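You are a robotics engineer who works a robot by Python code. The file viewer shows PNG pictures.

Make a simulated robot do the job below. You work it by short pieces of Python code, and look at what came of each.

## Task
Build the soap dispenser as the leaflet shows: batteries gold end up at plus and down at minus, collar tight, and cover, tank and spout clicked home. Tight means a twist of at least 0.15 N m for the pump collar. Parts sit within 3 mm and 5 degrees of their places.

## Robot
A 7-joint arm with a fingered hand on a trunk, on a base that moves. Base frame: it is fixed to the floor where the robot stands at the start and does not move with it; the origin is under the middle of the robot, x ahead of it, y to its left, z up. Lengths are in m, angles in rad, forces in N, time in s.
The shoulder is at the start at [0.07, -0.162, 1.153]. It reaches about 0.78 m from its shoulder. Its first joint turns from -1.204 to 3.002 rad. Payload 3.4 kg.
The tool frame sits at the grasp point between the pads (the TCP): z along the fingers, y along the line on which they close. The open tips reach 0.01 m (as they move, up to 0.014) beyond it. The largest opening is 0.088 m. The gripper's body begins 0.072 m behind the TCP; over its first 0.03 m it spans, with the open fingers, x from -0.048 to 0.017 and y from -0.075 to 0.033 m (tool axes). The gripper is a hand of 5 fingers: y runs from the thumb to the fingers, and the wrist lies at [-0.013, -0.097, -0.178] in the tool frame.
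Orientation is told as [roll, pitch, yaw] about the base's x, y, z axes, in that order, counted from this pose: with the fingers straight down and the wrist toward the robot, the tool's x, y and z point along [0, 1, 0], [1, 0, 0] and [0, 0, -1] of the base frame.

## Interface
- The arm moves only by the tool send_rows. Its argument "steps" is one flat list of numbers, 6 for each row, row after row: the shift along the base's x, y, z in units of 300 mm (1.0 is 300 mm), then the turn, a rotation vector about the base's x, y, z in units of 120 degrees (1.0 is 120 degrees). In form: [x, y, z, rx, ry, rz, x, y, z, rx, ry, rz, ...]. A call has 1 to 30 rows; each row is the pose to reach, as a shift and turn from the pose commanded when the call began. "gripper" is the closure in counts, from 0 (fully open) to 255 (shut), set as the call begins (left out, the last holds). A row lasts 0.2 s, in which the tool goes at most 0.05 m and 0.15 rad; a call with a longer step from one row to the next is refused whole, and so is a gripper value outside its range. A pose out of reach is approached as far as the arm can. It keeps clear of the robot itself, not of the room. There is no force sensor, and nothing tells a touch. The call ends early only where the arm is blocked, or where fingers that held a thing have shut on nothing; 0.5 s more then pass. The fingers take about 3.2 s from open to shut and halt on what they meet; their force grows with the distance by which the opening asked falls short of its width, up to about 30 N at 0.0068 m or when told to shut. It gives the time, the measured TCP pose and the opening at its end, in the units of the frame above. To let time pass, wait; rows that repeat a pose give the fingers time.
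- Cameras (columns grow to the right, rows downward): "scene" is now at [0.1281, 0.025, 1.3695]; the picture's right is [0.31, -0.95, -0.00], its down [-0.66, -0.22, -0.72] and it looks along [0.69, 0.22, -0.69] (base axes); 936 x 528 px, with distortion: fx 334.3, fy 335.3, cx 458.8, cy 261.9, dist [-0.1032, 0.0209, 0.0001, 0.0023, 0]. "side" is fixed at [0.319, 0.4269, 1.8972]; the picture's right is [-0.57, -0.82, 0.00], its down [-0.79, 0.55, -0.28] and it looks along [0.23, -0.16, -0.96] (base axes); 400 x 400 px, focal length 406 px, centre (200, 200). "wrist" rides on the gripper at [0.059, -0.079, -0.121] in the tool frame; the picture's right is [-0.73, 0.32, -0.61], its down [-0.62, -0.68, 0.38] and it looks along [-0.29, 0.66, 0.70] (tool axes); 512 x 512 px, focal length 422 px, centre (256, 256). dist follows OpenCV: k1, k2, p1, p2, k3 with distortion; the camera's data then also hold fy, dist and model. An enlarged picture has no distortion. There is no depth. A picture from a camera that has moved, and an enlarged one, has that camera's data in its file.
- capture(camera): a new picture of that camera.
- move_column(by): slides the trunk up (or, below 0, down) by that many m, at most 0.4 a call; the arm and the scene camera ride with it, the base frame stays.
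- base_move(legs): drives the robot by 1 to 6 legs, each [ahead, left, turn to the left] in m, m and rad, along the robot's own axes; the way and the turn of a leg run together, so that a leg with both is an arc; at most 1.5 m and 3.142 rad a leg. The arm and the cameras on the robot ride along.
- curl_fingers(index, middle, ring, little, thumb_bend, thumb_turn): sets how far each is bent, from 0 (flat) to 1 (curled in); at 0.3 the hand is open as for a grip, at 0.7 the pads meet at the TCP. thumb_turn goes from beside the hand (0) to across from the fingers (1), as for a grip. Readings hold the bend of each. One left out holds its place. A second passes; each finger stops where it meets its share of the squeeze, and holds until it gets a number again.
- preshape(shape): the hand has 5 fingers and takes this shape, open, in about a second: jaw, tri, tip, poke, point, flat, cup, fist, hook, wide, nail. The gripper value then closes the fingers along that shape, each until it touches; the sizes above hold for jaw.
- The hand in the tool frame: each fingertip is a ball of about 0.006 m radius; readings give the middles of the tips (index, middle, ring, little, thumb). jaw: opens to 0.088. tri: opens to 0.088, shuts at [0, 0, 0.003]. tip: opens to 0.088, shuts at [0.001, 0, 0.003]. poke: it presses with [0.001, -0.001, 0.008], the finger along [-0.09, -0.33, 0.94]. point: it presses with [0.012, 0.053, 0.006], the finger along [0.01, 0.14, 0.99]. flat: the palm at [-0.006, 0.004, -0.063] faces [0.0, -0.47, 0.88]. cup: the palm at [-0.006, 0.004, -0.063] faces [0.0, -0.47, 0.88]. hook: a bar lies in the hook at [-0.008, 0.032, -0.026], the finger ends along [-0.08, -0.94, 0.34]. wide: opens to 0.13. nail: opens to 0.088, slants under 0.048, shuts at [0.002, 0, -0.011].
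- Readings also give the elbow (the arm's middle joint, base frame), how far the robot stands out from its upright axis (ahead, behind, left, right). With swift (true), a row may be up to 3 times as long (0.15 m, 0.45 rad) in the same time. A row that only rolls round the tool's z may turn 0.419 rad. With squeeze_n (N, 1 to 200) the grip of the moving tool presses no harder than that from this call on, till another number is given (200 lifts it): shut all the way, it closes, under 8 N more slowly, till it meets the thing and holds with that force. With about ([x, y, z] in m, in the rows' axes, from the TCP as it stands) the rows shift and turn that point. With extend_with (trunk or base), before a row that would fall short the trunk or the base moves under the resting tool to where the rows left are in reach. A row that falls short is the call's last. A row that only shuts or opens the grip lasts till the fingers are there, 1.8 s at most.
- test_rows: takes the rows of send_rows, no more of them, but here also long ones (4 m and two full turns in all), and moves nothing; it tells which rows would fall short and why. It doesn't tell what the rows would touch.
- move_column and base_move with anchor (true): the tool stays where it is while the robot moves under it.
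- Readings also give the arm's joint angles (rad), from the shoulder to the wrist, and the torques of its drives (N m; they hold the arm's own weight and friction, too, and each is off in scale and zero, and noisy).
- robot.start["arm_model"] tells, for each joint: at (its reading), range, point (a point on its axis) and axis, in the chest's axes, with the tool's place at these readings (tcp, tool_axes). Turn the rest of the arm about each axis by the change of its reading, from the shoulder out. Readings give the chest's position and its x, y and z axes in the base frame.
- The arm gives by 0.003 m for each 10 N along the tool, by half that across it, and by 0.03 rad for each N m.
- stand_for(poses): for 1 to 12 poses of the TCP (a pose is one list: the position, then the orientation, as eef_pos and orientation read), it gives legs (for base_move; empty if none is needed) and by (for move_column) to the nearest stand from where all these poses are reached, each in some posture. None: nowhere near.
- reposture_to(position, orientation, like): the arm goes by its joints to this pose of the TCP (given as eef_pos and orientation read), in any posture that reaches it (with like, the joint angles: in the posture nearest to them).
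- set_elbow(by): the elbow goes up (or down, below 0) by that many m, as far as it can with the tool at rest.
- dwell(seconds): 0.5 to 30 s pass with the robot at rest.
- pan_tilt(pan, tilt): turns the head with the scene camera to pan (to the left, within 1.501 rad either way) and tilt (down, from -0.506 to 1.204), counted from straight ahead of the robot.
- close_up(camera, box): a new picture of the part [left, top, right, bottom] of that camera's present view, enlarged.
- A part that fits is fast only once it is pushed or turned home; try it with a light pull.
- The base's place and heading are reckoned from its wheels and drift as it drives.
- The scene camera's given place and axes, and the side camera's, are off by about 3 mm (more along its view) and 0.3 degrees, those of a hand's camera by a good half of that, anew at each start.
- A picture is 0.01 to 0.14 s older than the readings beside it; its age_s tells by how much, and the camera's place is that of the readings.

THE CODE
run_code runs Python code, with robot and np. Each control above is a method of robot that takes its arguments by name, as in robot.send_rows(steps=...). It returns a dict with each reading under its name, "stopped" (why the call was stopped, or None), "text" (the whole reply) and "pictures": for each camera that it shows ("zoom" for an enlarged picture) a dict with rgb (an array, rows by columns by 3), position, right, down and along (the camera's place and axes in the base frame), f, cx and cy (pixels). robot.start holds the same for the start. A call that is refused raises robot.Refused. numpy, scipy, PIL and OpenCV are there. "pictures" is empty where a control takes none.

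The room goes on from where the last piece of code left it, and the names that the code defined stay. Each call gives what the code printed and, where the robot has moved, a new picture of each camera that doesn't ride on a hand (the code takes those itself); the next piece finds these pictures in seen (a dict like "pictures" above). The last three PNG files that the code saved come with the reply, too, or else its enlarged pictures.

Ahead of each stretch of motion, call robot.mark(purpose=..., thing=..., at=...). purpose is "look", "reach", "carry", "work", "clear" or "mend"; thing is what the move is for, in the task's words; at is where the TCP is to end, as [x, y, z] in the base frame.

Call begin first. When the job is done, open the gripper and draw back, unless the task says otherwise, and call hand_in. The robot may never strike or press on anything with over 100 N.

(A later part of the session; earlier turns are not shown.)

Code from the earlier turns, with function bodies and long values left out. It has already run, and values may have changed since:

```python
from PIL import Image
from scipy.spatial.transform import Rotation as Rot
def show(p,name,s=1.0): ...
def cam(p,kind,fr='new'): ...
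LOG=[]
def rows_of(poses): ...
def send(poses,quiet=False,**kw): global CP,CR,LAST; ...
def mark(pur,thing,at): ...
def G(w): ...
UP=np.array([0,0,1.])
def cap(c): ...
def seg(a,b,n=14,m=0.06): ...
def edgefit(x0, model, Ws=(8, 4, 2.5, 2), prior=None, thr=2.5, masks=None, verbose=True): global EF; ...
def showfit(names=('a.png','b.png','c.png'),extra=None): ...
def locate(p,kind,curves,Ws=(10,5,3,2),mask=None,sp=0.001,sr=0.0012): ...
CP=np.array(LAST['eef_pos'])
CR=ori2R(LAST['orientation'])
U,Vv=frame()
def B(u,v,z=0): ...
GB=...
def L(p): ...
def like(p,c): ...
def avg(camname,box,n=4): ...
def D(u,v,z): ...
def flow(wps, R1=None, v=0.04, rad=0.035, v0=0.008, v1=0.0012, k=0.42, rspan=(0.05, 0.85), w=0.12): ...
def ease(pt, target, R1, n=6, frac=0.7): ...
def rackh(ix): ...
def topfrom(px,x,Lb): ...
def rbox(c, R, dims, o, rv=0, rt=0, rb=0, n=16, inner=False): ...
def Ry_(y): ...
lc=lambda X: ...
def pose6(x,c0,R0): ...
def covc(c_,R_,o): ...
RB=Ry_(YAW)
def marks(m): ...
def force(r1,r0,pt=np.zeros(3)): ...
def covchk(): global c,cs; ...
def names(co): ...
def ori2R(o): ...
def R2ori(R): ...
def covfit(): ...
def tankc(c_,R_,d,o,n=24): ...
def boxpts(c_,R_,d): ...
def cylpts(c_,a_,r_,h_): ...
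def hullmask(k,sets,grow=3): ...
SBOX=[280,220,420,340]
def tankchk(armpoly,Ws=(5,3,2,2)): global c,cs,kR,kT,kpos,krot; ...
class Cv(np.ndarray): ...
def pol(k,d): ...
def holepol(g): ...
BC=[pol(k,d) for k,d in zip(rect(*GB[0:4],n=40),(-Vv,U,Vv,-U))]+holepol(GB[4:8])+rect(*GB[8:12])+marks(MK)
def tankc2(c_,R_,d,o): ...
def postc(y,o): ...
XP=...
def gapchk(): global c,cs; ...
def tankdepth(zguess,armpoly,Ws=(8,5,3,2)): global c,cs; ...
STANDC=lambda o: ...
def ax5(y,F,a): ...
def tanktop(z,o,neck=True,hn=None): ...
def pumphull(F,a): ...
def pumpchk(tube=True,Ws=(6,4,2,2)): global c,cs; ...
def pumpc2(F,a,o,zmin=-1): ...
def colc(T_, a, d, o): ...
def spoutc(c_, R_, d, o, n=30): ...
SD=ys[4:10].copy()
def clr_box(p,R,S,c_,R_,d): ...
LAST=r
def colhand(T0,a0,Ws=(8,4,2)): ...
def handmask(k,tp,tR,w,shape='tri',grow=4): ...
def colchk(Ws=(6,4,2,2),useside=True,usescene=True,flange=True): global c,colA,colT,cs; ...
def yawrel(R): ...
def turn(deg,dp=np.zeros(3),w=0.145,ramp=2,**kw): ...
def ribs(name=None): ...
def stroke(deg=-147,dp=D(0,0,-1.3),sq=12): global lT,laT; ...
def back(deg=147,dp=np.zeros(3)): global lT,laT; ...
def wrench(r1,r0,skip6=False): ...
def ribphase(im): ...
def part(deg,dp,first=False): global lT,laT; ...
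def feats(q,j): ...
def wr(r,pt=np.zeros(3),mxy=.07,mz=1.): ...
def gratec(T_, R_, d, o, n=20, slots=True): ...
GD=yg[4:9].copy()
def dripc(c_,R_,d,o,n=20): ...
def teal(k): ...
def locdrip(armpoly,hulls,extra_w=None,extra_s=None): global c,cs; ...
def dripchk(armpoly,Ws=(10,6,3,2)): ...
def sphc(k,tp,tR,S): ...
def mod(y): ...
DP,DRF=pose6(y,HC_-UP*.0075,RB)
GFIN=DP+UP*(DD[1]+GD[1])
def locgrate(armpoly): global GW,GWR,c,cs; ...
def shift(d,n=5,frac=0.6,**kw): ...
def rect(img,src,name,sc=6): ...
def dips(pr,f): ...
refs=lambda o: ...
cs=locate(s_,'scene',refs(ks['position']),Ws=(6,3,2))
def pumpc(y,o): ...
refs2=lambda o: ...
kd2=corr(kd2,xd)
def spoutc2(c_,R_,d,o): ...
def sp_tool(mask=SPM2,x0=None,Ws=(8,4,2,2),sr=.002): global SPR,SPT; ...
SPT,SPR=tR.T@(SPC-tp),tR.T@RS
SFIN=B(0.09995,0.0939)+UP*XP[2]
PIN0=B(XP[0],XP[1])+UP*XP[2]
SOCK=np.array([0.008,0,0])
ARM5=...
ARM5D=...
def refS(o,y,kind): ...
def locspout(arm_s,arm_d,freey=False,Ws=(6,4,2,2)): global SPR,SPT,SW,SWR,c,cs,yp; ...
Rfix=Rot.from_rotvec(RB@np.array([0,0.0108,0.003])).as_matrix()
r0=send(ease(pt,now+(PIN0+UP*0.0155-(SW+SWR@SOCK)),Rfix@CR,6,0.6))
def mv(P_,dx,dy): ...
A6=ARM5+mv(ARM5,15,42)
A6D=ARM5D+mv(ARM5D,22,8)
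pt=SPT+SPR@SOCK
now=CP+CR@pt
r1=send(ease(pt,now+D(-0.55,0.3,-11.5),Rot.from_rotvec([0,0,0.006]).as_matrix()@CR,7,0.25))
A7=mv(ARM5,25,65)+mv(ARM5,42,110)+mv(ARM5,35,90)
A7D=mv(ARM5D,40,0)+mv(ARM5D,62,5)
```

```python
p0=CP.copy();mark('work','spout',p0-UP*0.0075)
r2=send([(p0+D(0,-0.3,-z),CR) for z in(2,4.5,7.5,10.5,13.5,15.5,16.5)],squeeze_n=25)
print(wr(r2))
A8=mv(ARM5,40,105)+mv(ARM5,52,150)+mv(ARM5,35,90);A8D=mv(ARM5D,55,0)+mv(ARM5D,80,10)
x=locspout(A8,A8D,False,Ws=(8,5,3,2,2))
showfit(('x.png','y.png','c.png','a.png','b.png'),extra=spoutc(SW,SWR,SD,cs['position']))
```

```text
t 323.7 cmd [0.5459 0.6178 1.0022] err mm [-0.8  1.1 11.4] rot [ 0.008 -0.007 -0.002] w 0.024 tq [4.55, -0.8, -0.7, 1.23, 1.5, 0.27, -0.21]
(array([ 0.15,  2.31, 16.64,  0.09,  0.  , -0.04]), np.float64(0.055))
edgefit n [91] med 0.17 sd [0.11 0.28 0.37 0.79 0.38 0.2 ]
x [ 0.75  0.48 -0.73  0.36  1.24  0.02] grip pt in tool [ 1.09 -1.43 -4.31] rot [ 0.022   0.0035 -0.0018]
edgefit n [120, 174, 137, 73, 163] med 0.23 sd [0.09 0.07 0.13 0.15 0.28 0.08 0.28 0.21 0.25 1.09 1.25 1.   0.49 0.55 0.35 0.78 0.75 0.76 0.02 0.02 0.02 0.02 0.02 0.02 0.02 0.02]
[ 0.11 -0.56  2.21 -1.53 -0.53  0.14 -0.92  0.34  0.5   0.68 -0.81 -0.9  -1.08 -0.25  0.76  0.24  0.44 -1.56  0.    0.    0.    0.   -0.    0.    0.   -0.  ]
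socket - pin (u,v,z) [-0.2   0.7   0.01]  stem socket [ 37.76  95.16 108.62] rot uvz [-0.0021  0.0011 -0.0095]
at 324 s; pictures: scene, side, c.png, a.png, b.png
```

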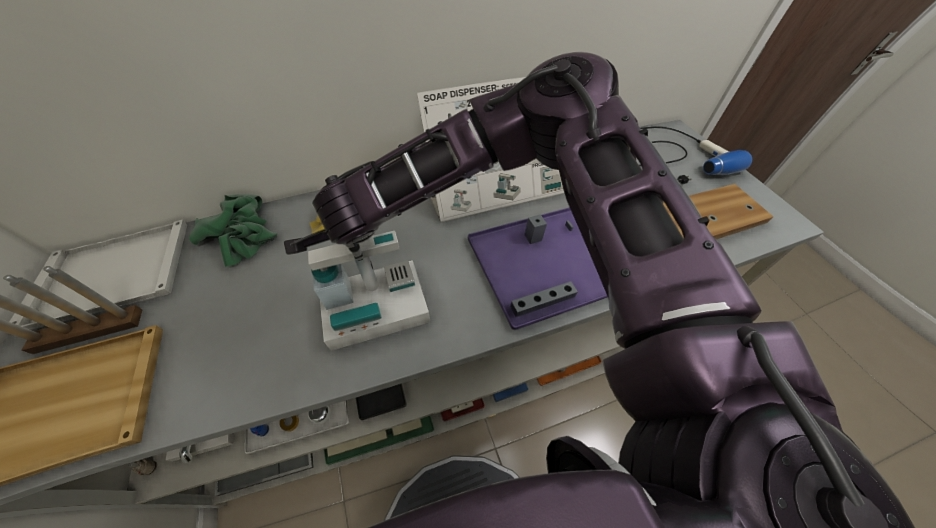

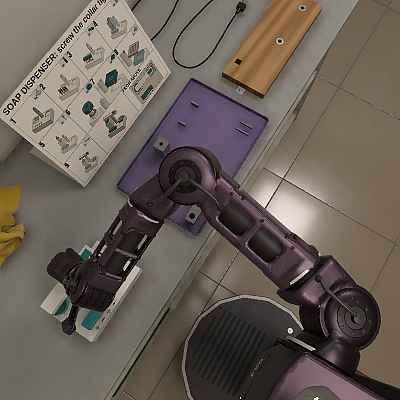

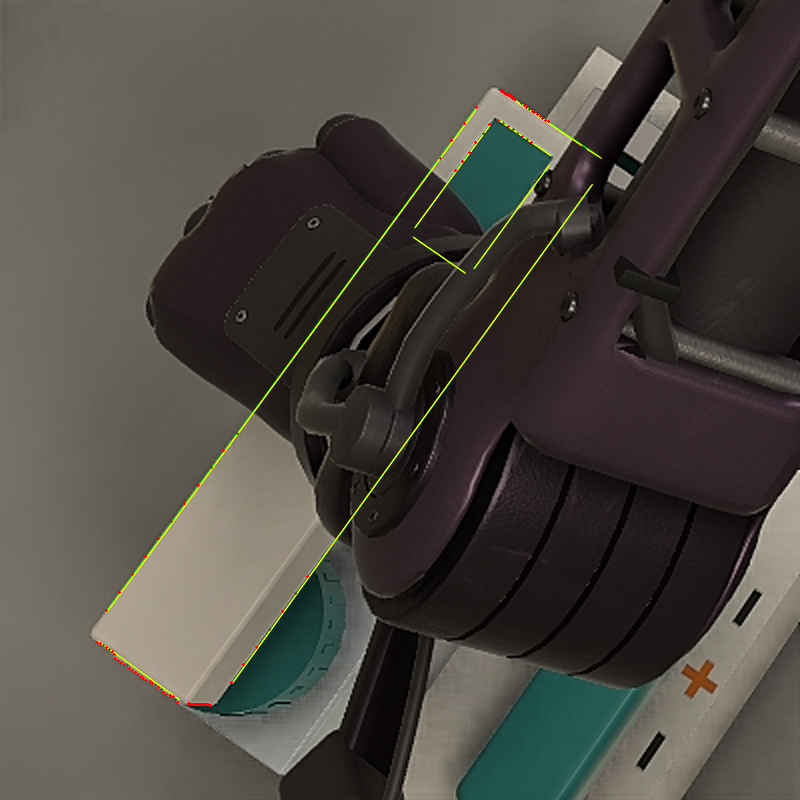

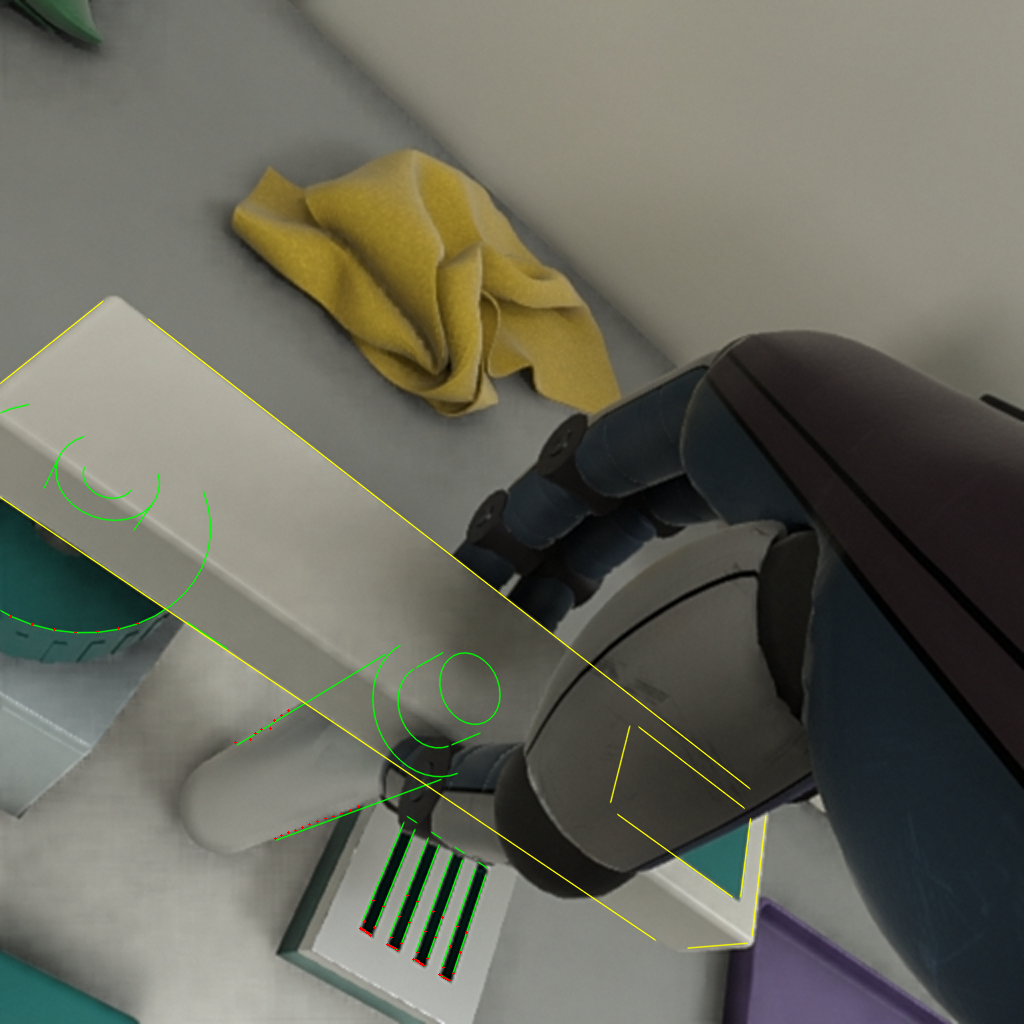

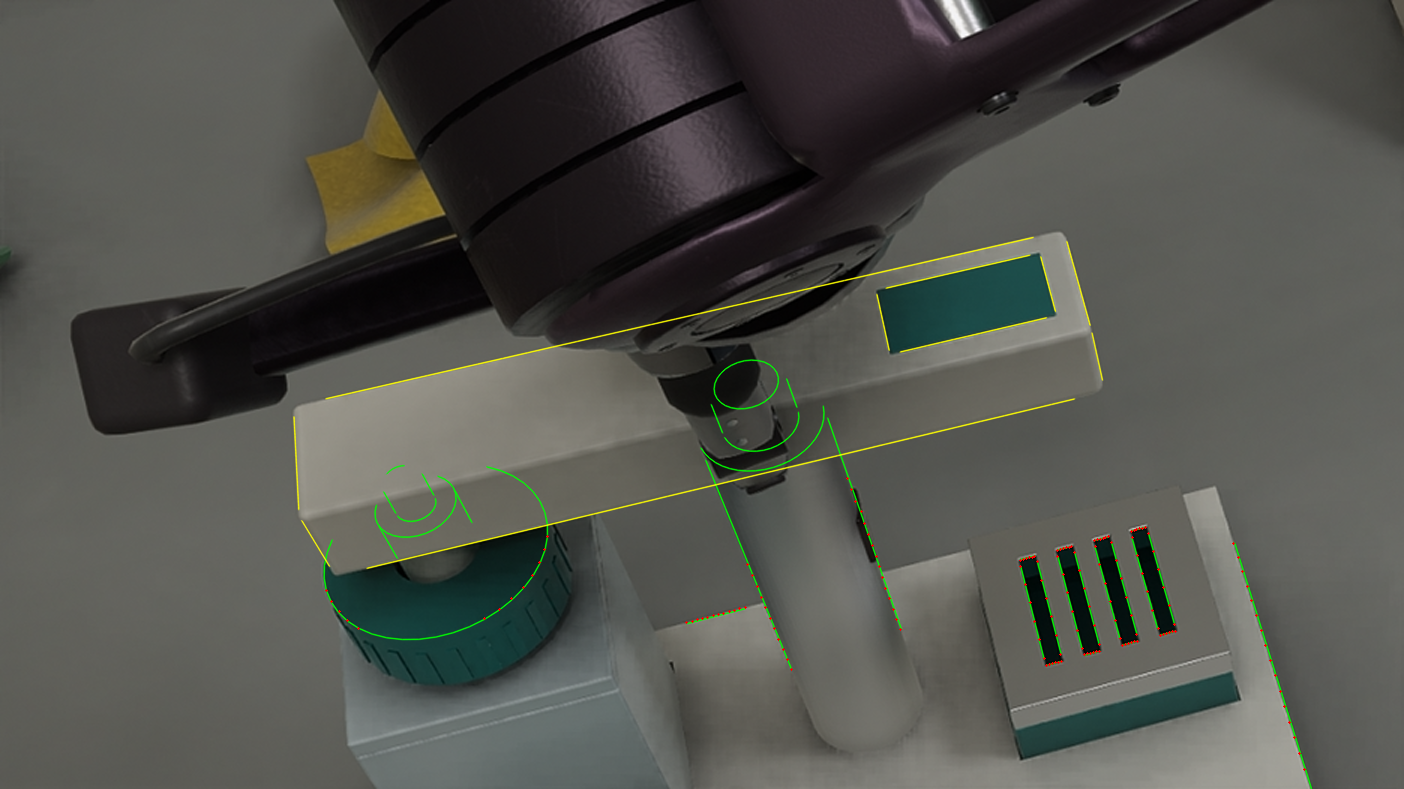

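```python
r3=send([(p0+D(0,-0.2,-z),CR) for z in(18,19)]);print(wr(r3))
r4=send([(p0+D(0,-0.2,-z),CR) for z in(14.5,9.5,5.5,3,1.8)]);print(wr(r4))
x=locspout(A7,A7D,False,Ws=(8,5,3,2,2))
showfit(('x.png','y.png','c.png','a.png','b.png'),extra=spoutc(SW,SWR,SD,cs['position']))
```

```text
t 324.4 cmd [0.546  0.6179 0.9997] err mm [-0.3  2.1 13.2] rot [ 0.008 -0.012 -0.004] w 0.0242 tq [2.21, -1.56, -1.44, 1.16, 1.56, 0.37, -0.16]
(array([ 1.56,  0.73, 20.89,  0.05,  0.04,  0.03]), np.float64(0.056))
t 325.8 cmd [0.546  0.6179 1.0169] err mm [-0.7  0.1 -0.7] rot [-0.002 -0.001 -0.004] w 0.0231 tq [15.49, -1.16, 6.12, -0.17, -0.75, 0.21, 0.06]
(array([ 1.23,  1.97, -5.47, -0.02,  0.01, -0.02]), np.float64(0.055))
edgefit n [119] med 0.16 sd [0.09 0.18 0.24 0.46 0.28 0.16]
x [-0.79 -0.22  0.67 -0.36 -1.52 -0.12] grip pt in tool [ 0.91 -1.78 -3.85] rot [ 0.0149 -0.0268 -0.0038]
edgefit n [119, 190, 132, 74, 166] med 0.23 sd [0.09 0.07 0.13 0.15 0.26 0.08 0.28 0.21 0.25 1.09 1.24 1.01 0.49 0.55 0.37 0.79 0.75 0.77 0.02 0.02 0.02 0.02 0.02 0.02 0.02 0.02]
[-0.05 -0.07  0.16  0.2  -0.03  0.13  0.24  0.25 -0.42  1.04 -0.75 -1.34 -1.19 -0.26  0.89  0.29  0.61 -1.61 -0.    0.    0.    0.   -0.    0.    0.   -0.  ]
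socket - pin (u,v,z) [-0.21  0.73 -0.03]  stem socket [ 37.74  95.18 108.57] rot uvz [-0.0012  0.0009 -0.0095]
at 326 s; pictures: scene, side, c.png, a.png, b.png
```

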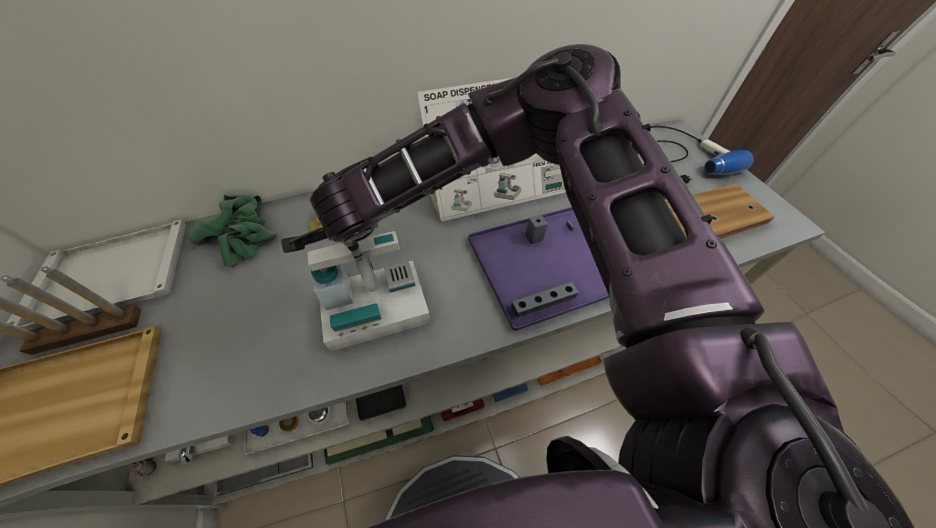

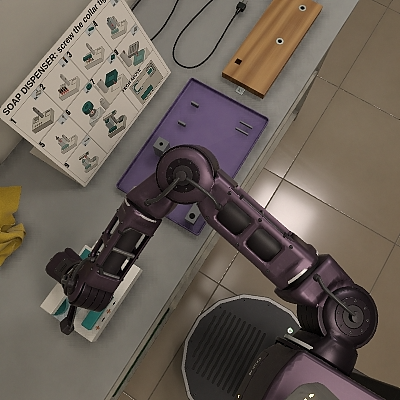

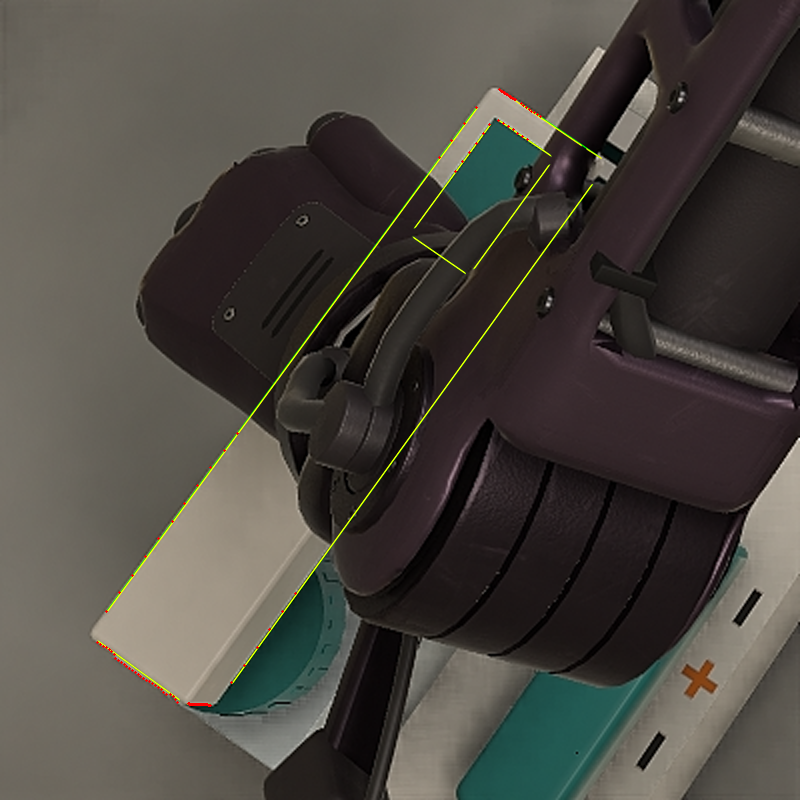

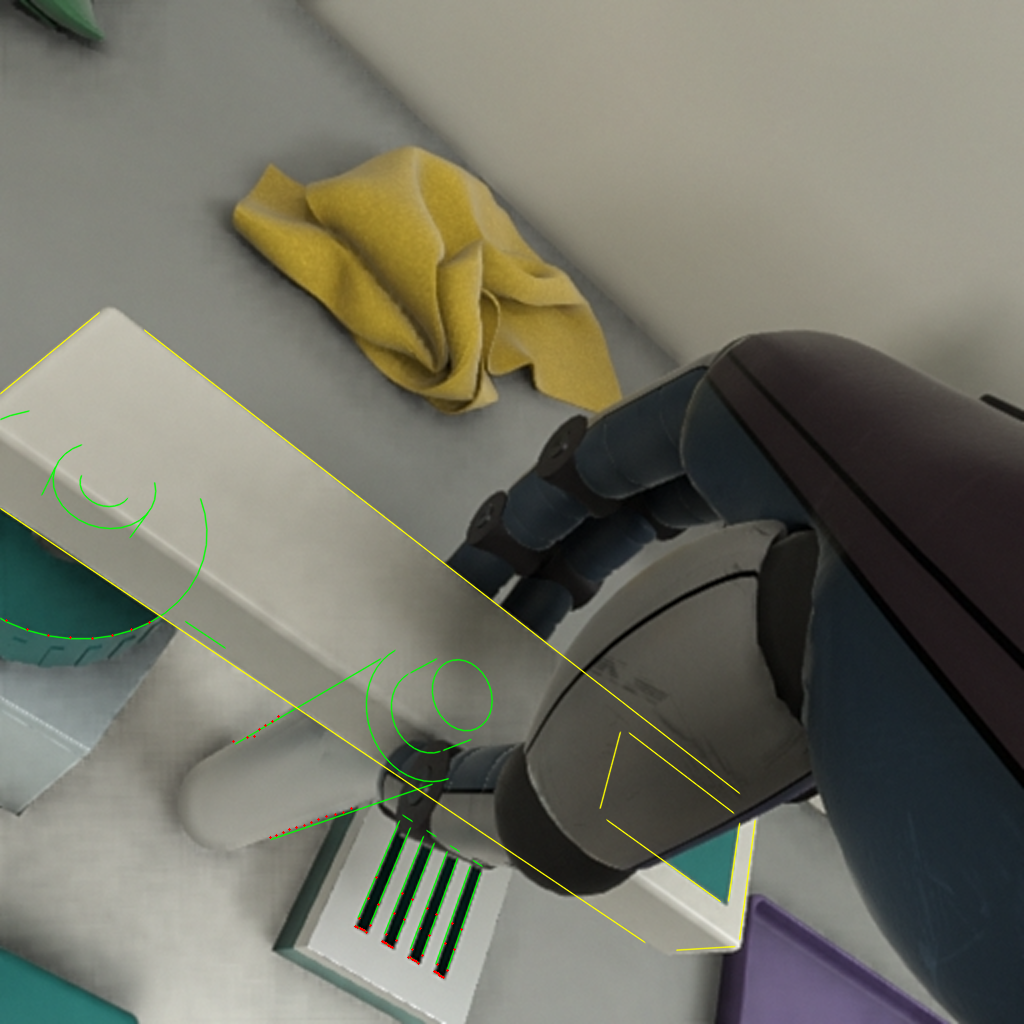

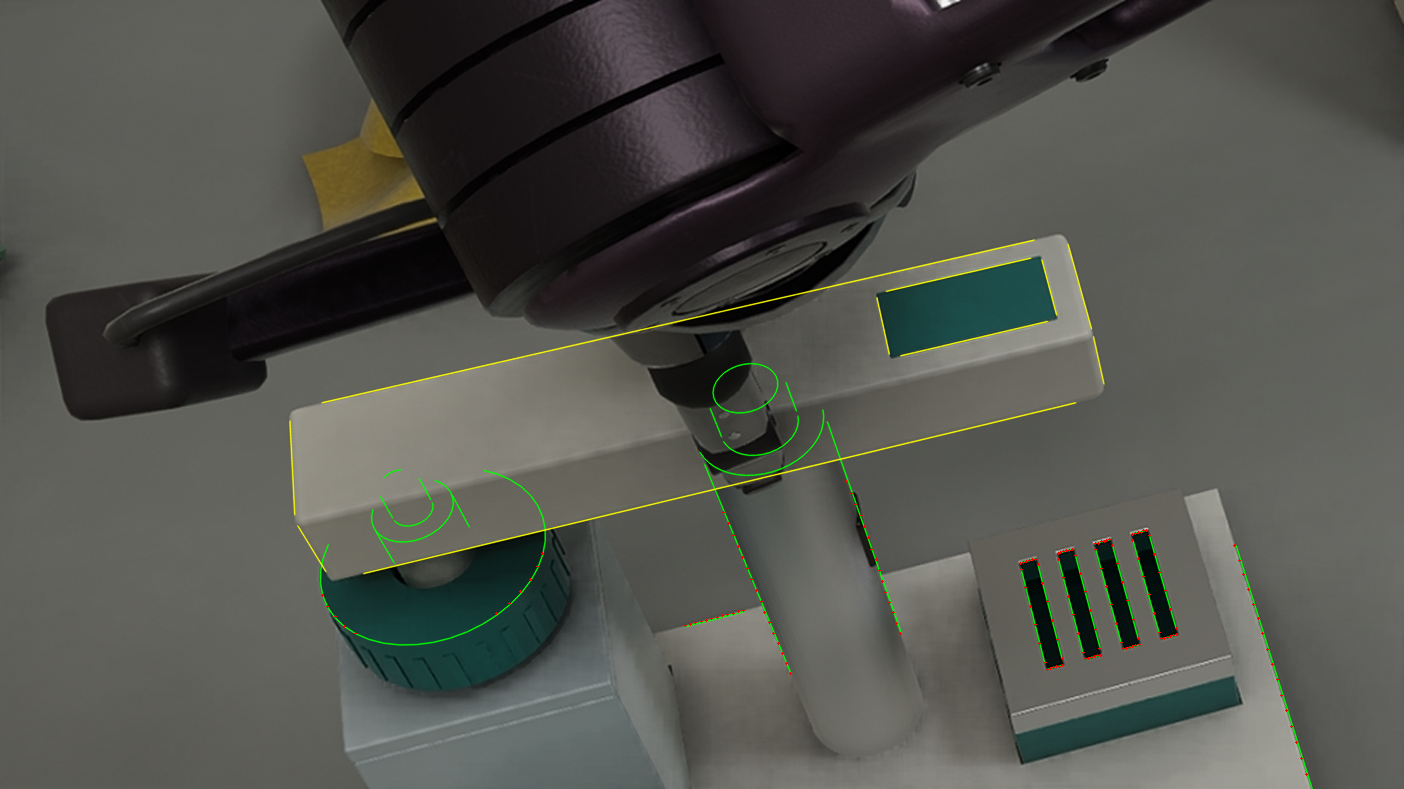

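```python
end=CP+D(190,-45,55);mark('clear','spout',end)
send([(CP-UP*0.002,CR)]*3,gripper=G(0.046))
print(LAST['gripper_width'])
assert LAST['gripper_width']>0.038
ps=flow([CP+UP*0.057,end],None,v=0.035,rad=0.025,v1=0.005,k=0.55)
print(robot.test_rows(steps=rows_of(ps))['text'][:60])
send(ps,gripper=0)
s2=avg('scene',SBOX,4);k2=cam(s2,'scene');show(s2,'a.png',1.5)
sd2=avg('side',[35,235,150,350],4);show(sd2,'b.png',2.5)
s3=avg('scene',[410,60,600,230],3);show(s3,'c.png',1.5)
```

```text
t 326.9 cmd [0.546  0.6179 1.0149] err mm [-0.9  1.6  1. ] rot [-0.     0.002 -0.004] w 0.0453 tq [12.52, 0.28, 4.14, -0.57, -0.48, -0.08, 0.02]
0.0453
every row is in reach
fingertips at the last pose, as now be
t 329.6 cmd [0.5797 0.4255 1.0719] err mm [-2.  1.  0.] rot [-0.     0.002 -0.004] w 0.0826 tq [8.95, -2.62, 4.16, -0.46, -0.56, 0.18, -0.03]
at 330 s; pictures: scene, side, a.png, b.png, c.png
```

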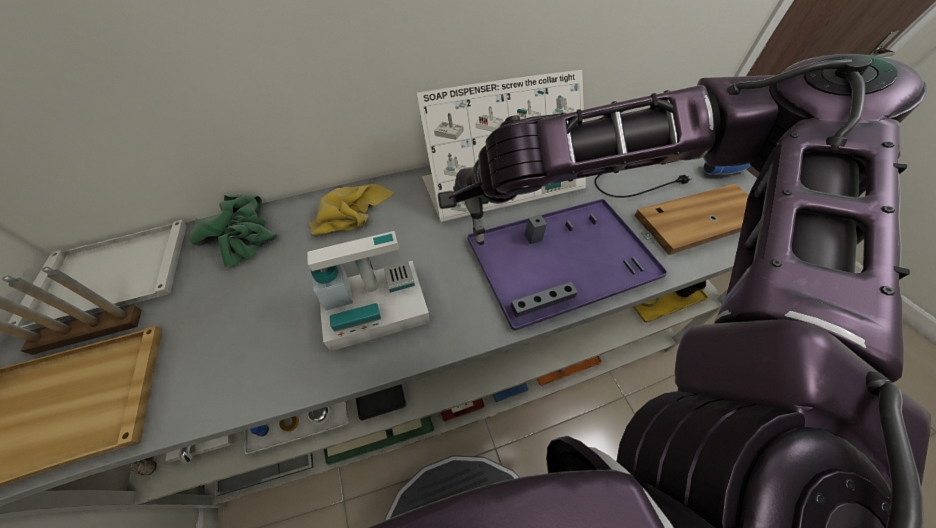

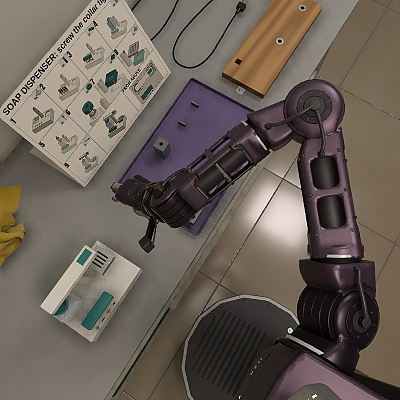

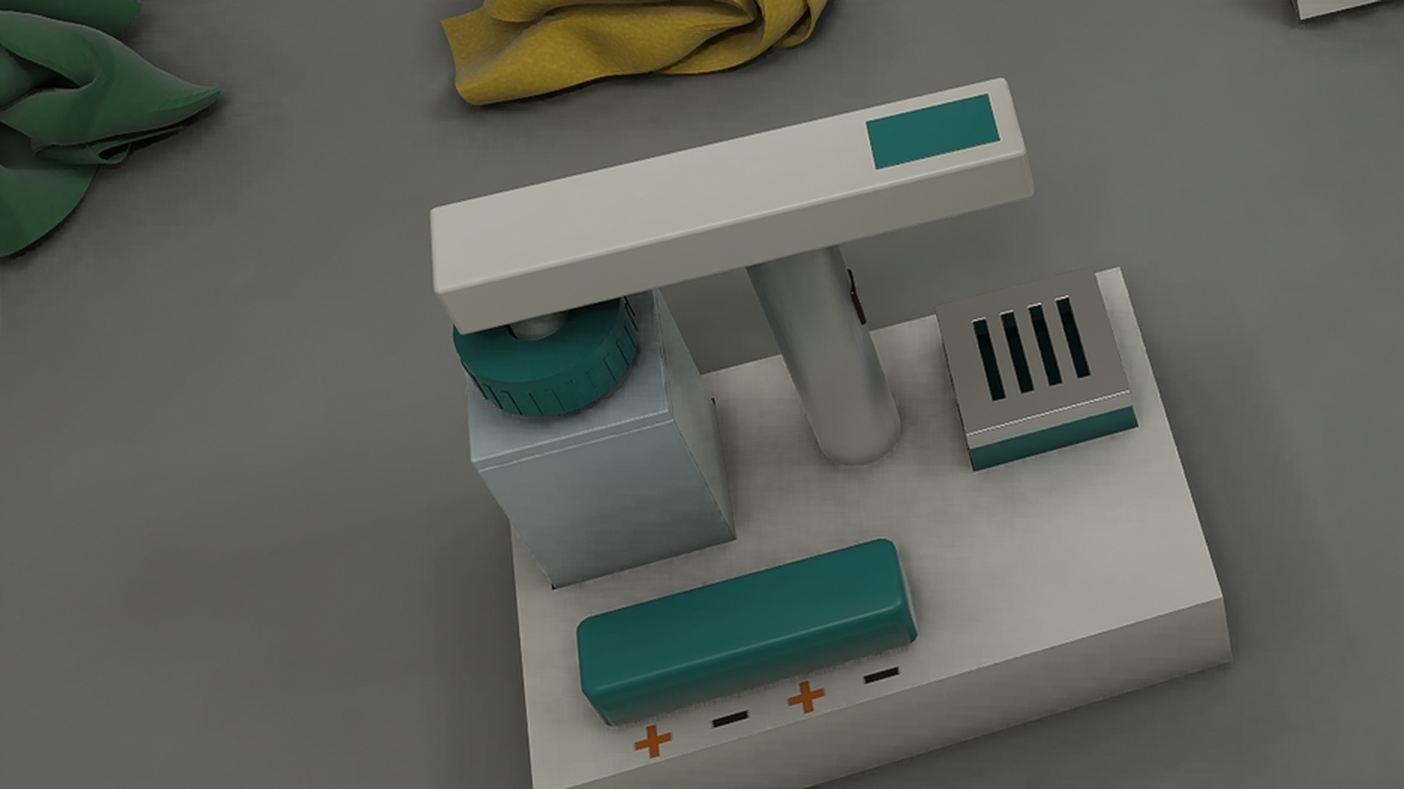

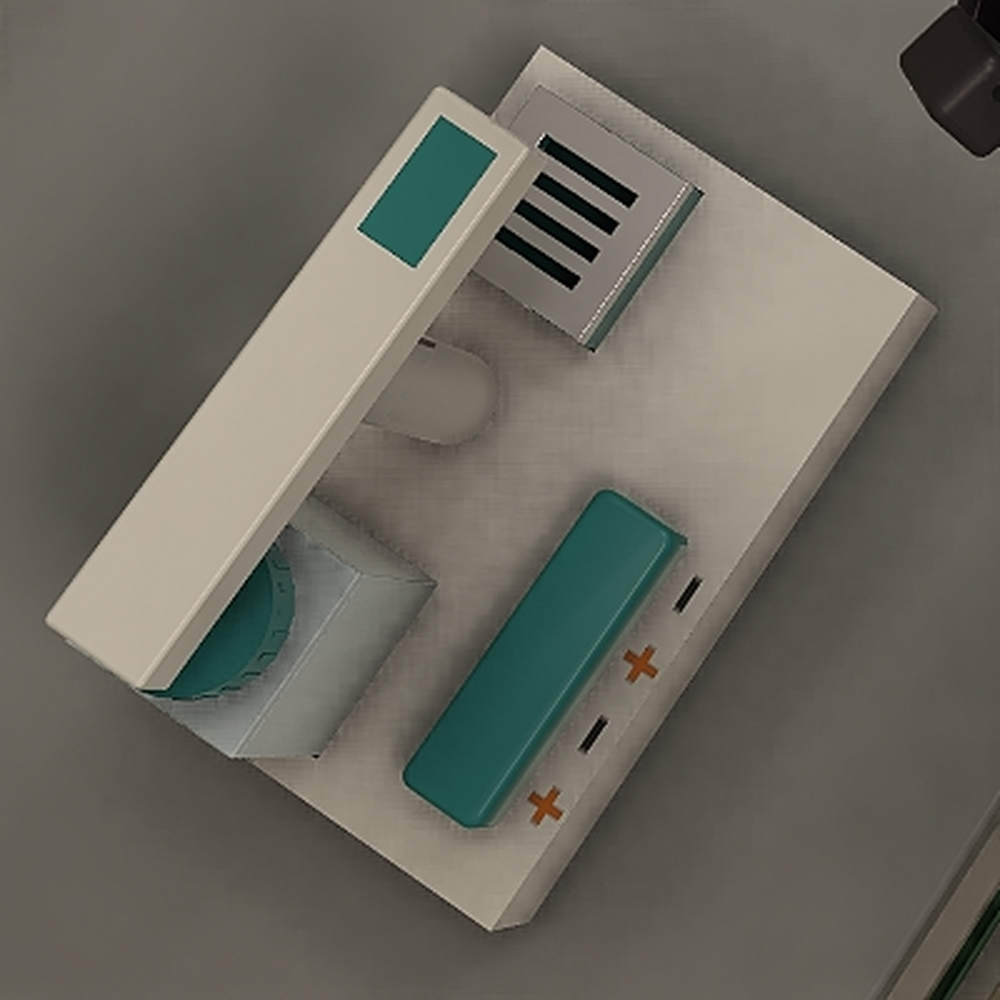

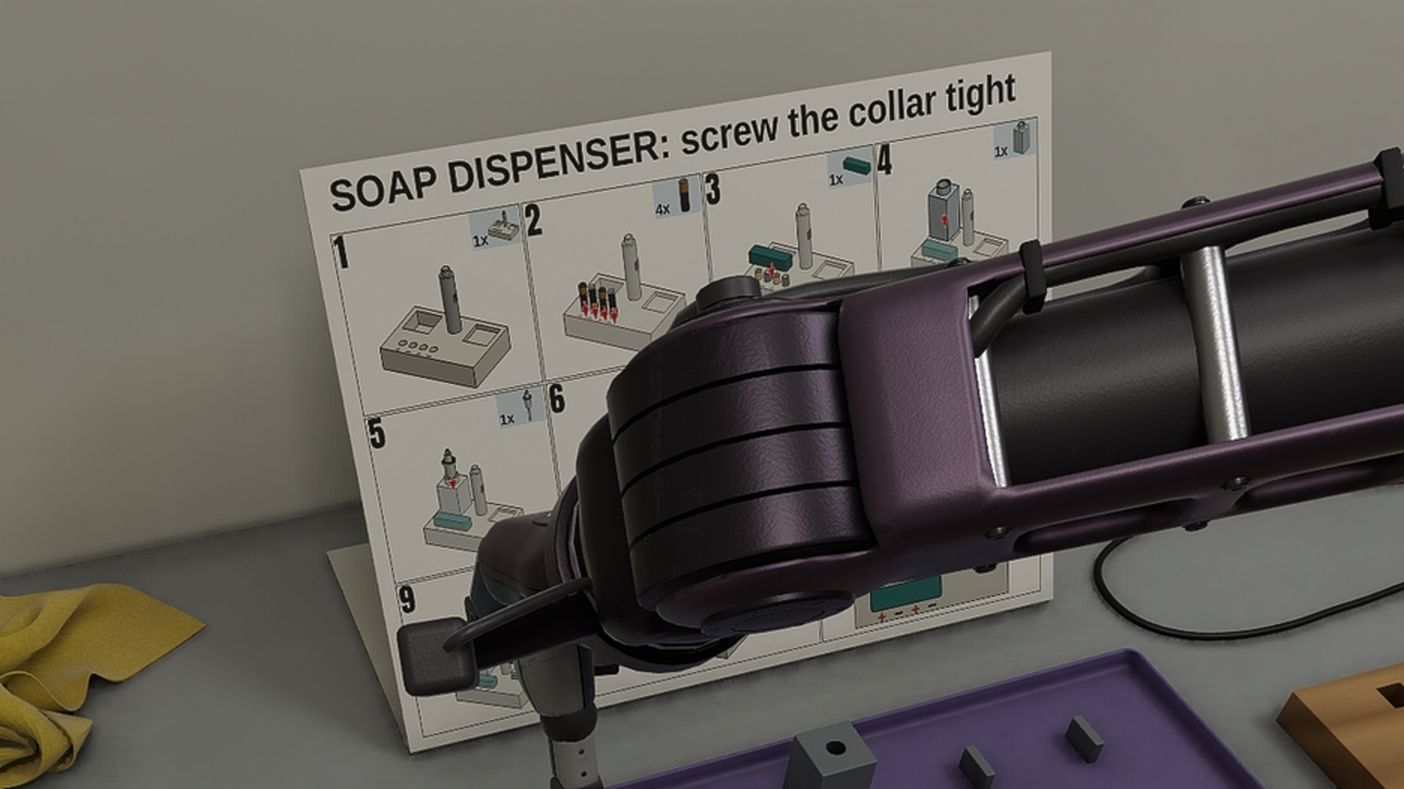

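```python
kd=like(sd2,kd2)
rf=lambda o:postc(XP,o)[:2]+[pol(seg(B(.069,GB[3]),B(.085,GB[3]),12),Vv),pol(seg(B(GB[1],.02),B(GB[1],.12),20),U),BC[0],seg(B(GB[0],.005),B(GB[0],.06),20)]
shm=lambda q:hullmask(q,[boxpts(SW,SWR,SD[:3])],4)
cs=locate(s2,'scene',rf(k2['position']),Ws=(6,3,2),mask=shm(k2))
x=edgefit(np.zeros(6),lambda x:[(q,spoutc(*pose6(x,SFIN,RB),SD,q['position'])) for q in(cs,kd)],Ws=(6,3,2,2));print('spout mm',(RB.T@x[:3]*1000).round(1),'deg',np.degrees(RB.T@x[3:]*20).round(1))
x=edgefit(np.zeros(6),lambda x:[(q,gratec(*pose6(x,GFIN,DRF),GD,q['position'])) for q in(cs,kd)],Ws=(4,2,2),masks=[shm(cs),shm(kd)]);print('grate mm',(RB.T@x[:3]*1000).round(1),'deg',np.degrees(RB.T@x[3:]*20).round(1))
a=robot.start['pictures']['side']['rgb'];b=cap('side')['rgb']
df=np.clip(np.abs(a.astype(float)-b*(np.median(a)/np.median(b)))*4,0,255).astype(np.uint8)
Image.fromarray(np.hstack([a,b,df])).resize((1800,600),Image.LANCZOS).save('a.png')
```

```text
edgefit n [124] med 0.03 sd [0.58 0.59 0.43 0.86 0.88 0.77]
 loc scene [-0.2  0.  -0.1 -0.1  0.1 -0. ]
edgefit n [228, 228] med 0.24 sd [0.13 0.08 0.15 0.19 0.35 0.09]
spout mm [-0.1  0.9 -0.5] deg [ 0.   0.5 -0.3]
edgefit n [247, 214] med 0.24 sd [0.15 0.07 0.26 0.45 0.34 0.15]
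grate mm [ 0.3 -0.  -0.7] deg [-0.5 -0.  -0.1]
at 330 s; pictures: a.png
```

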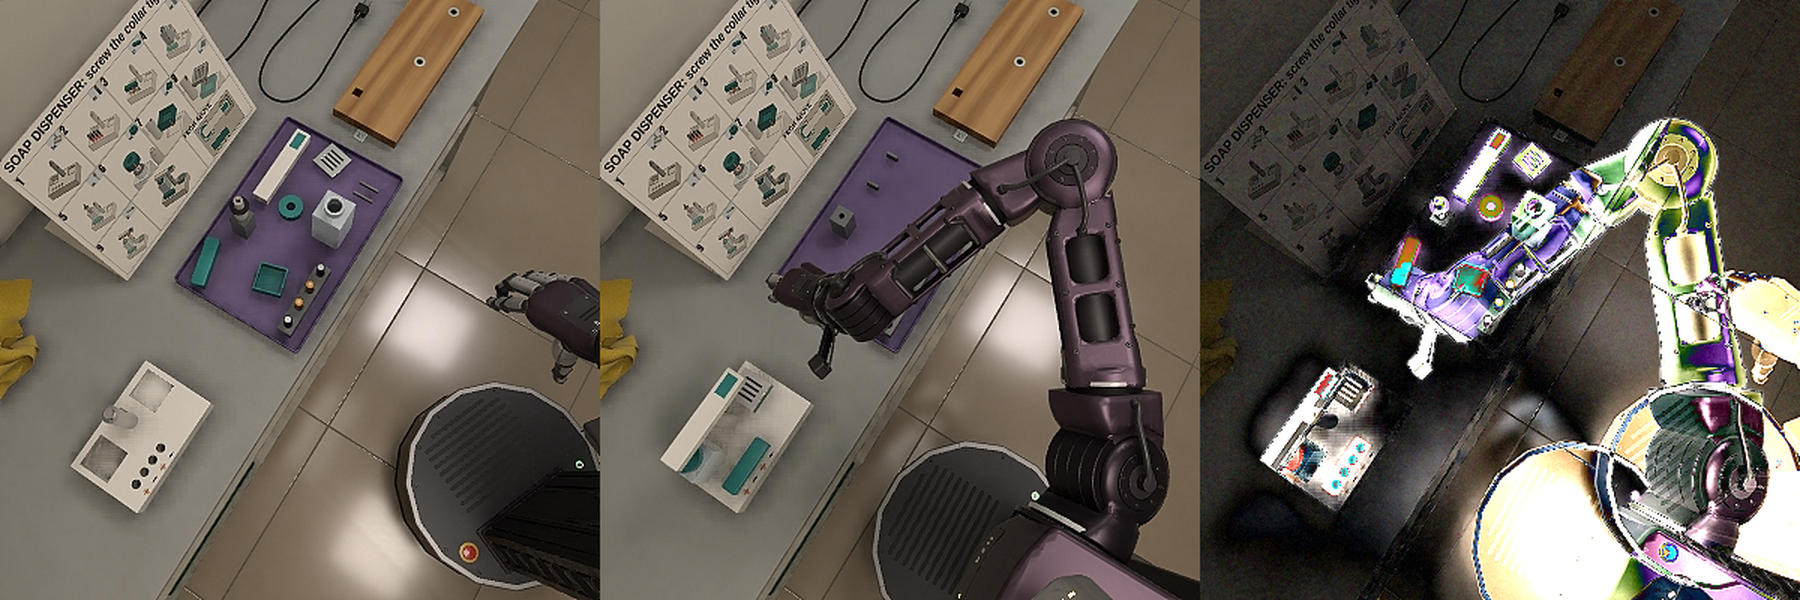

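Request:
hand_in()

```text
Handed in.
```

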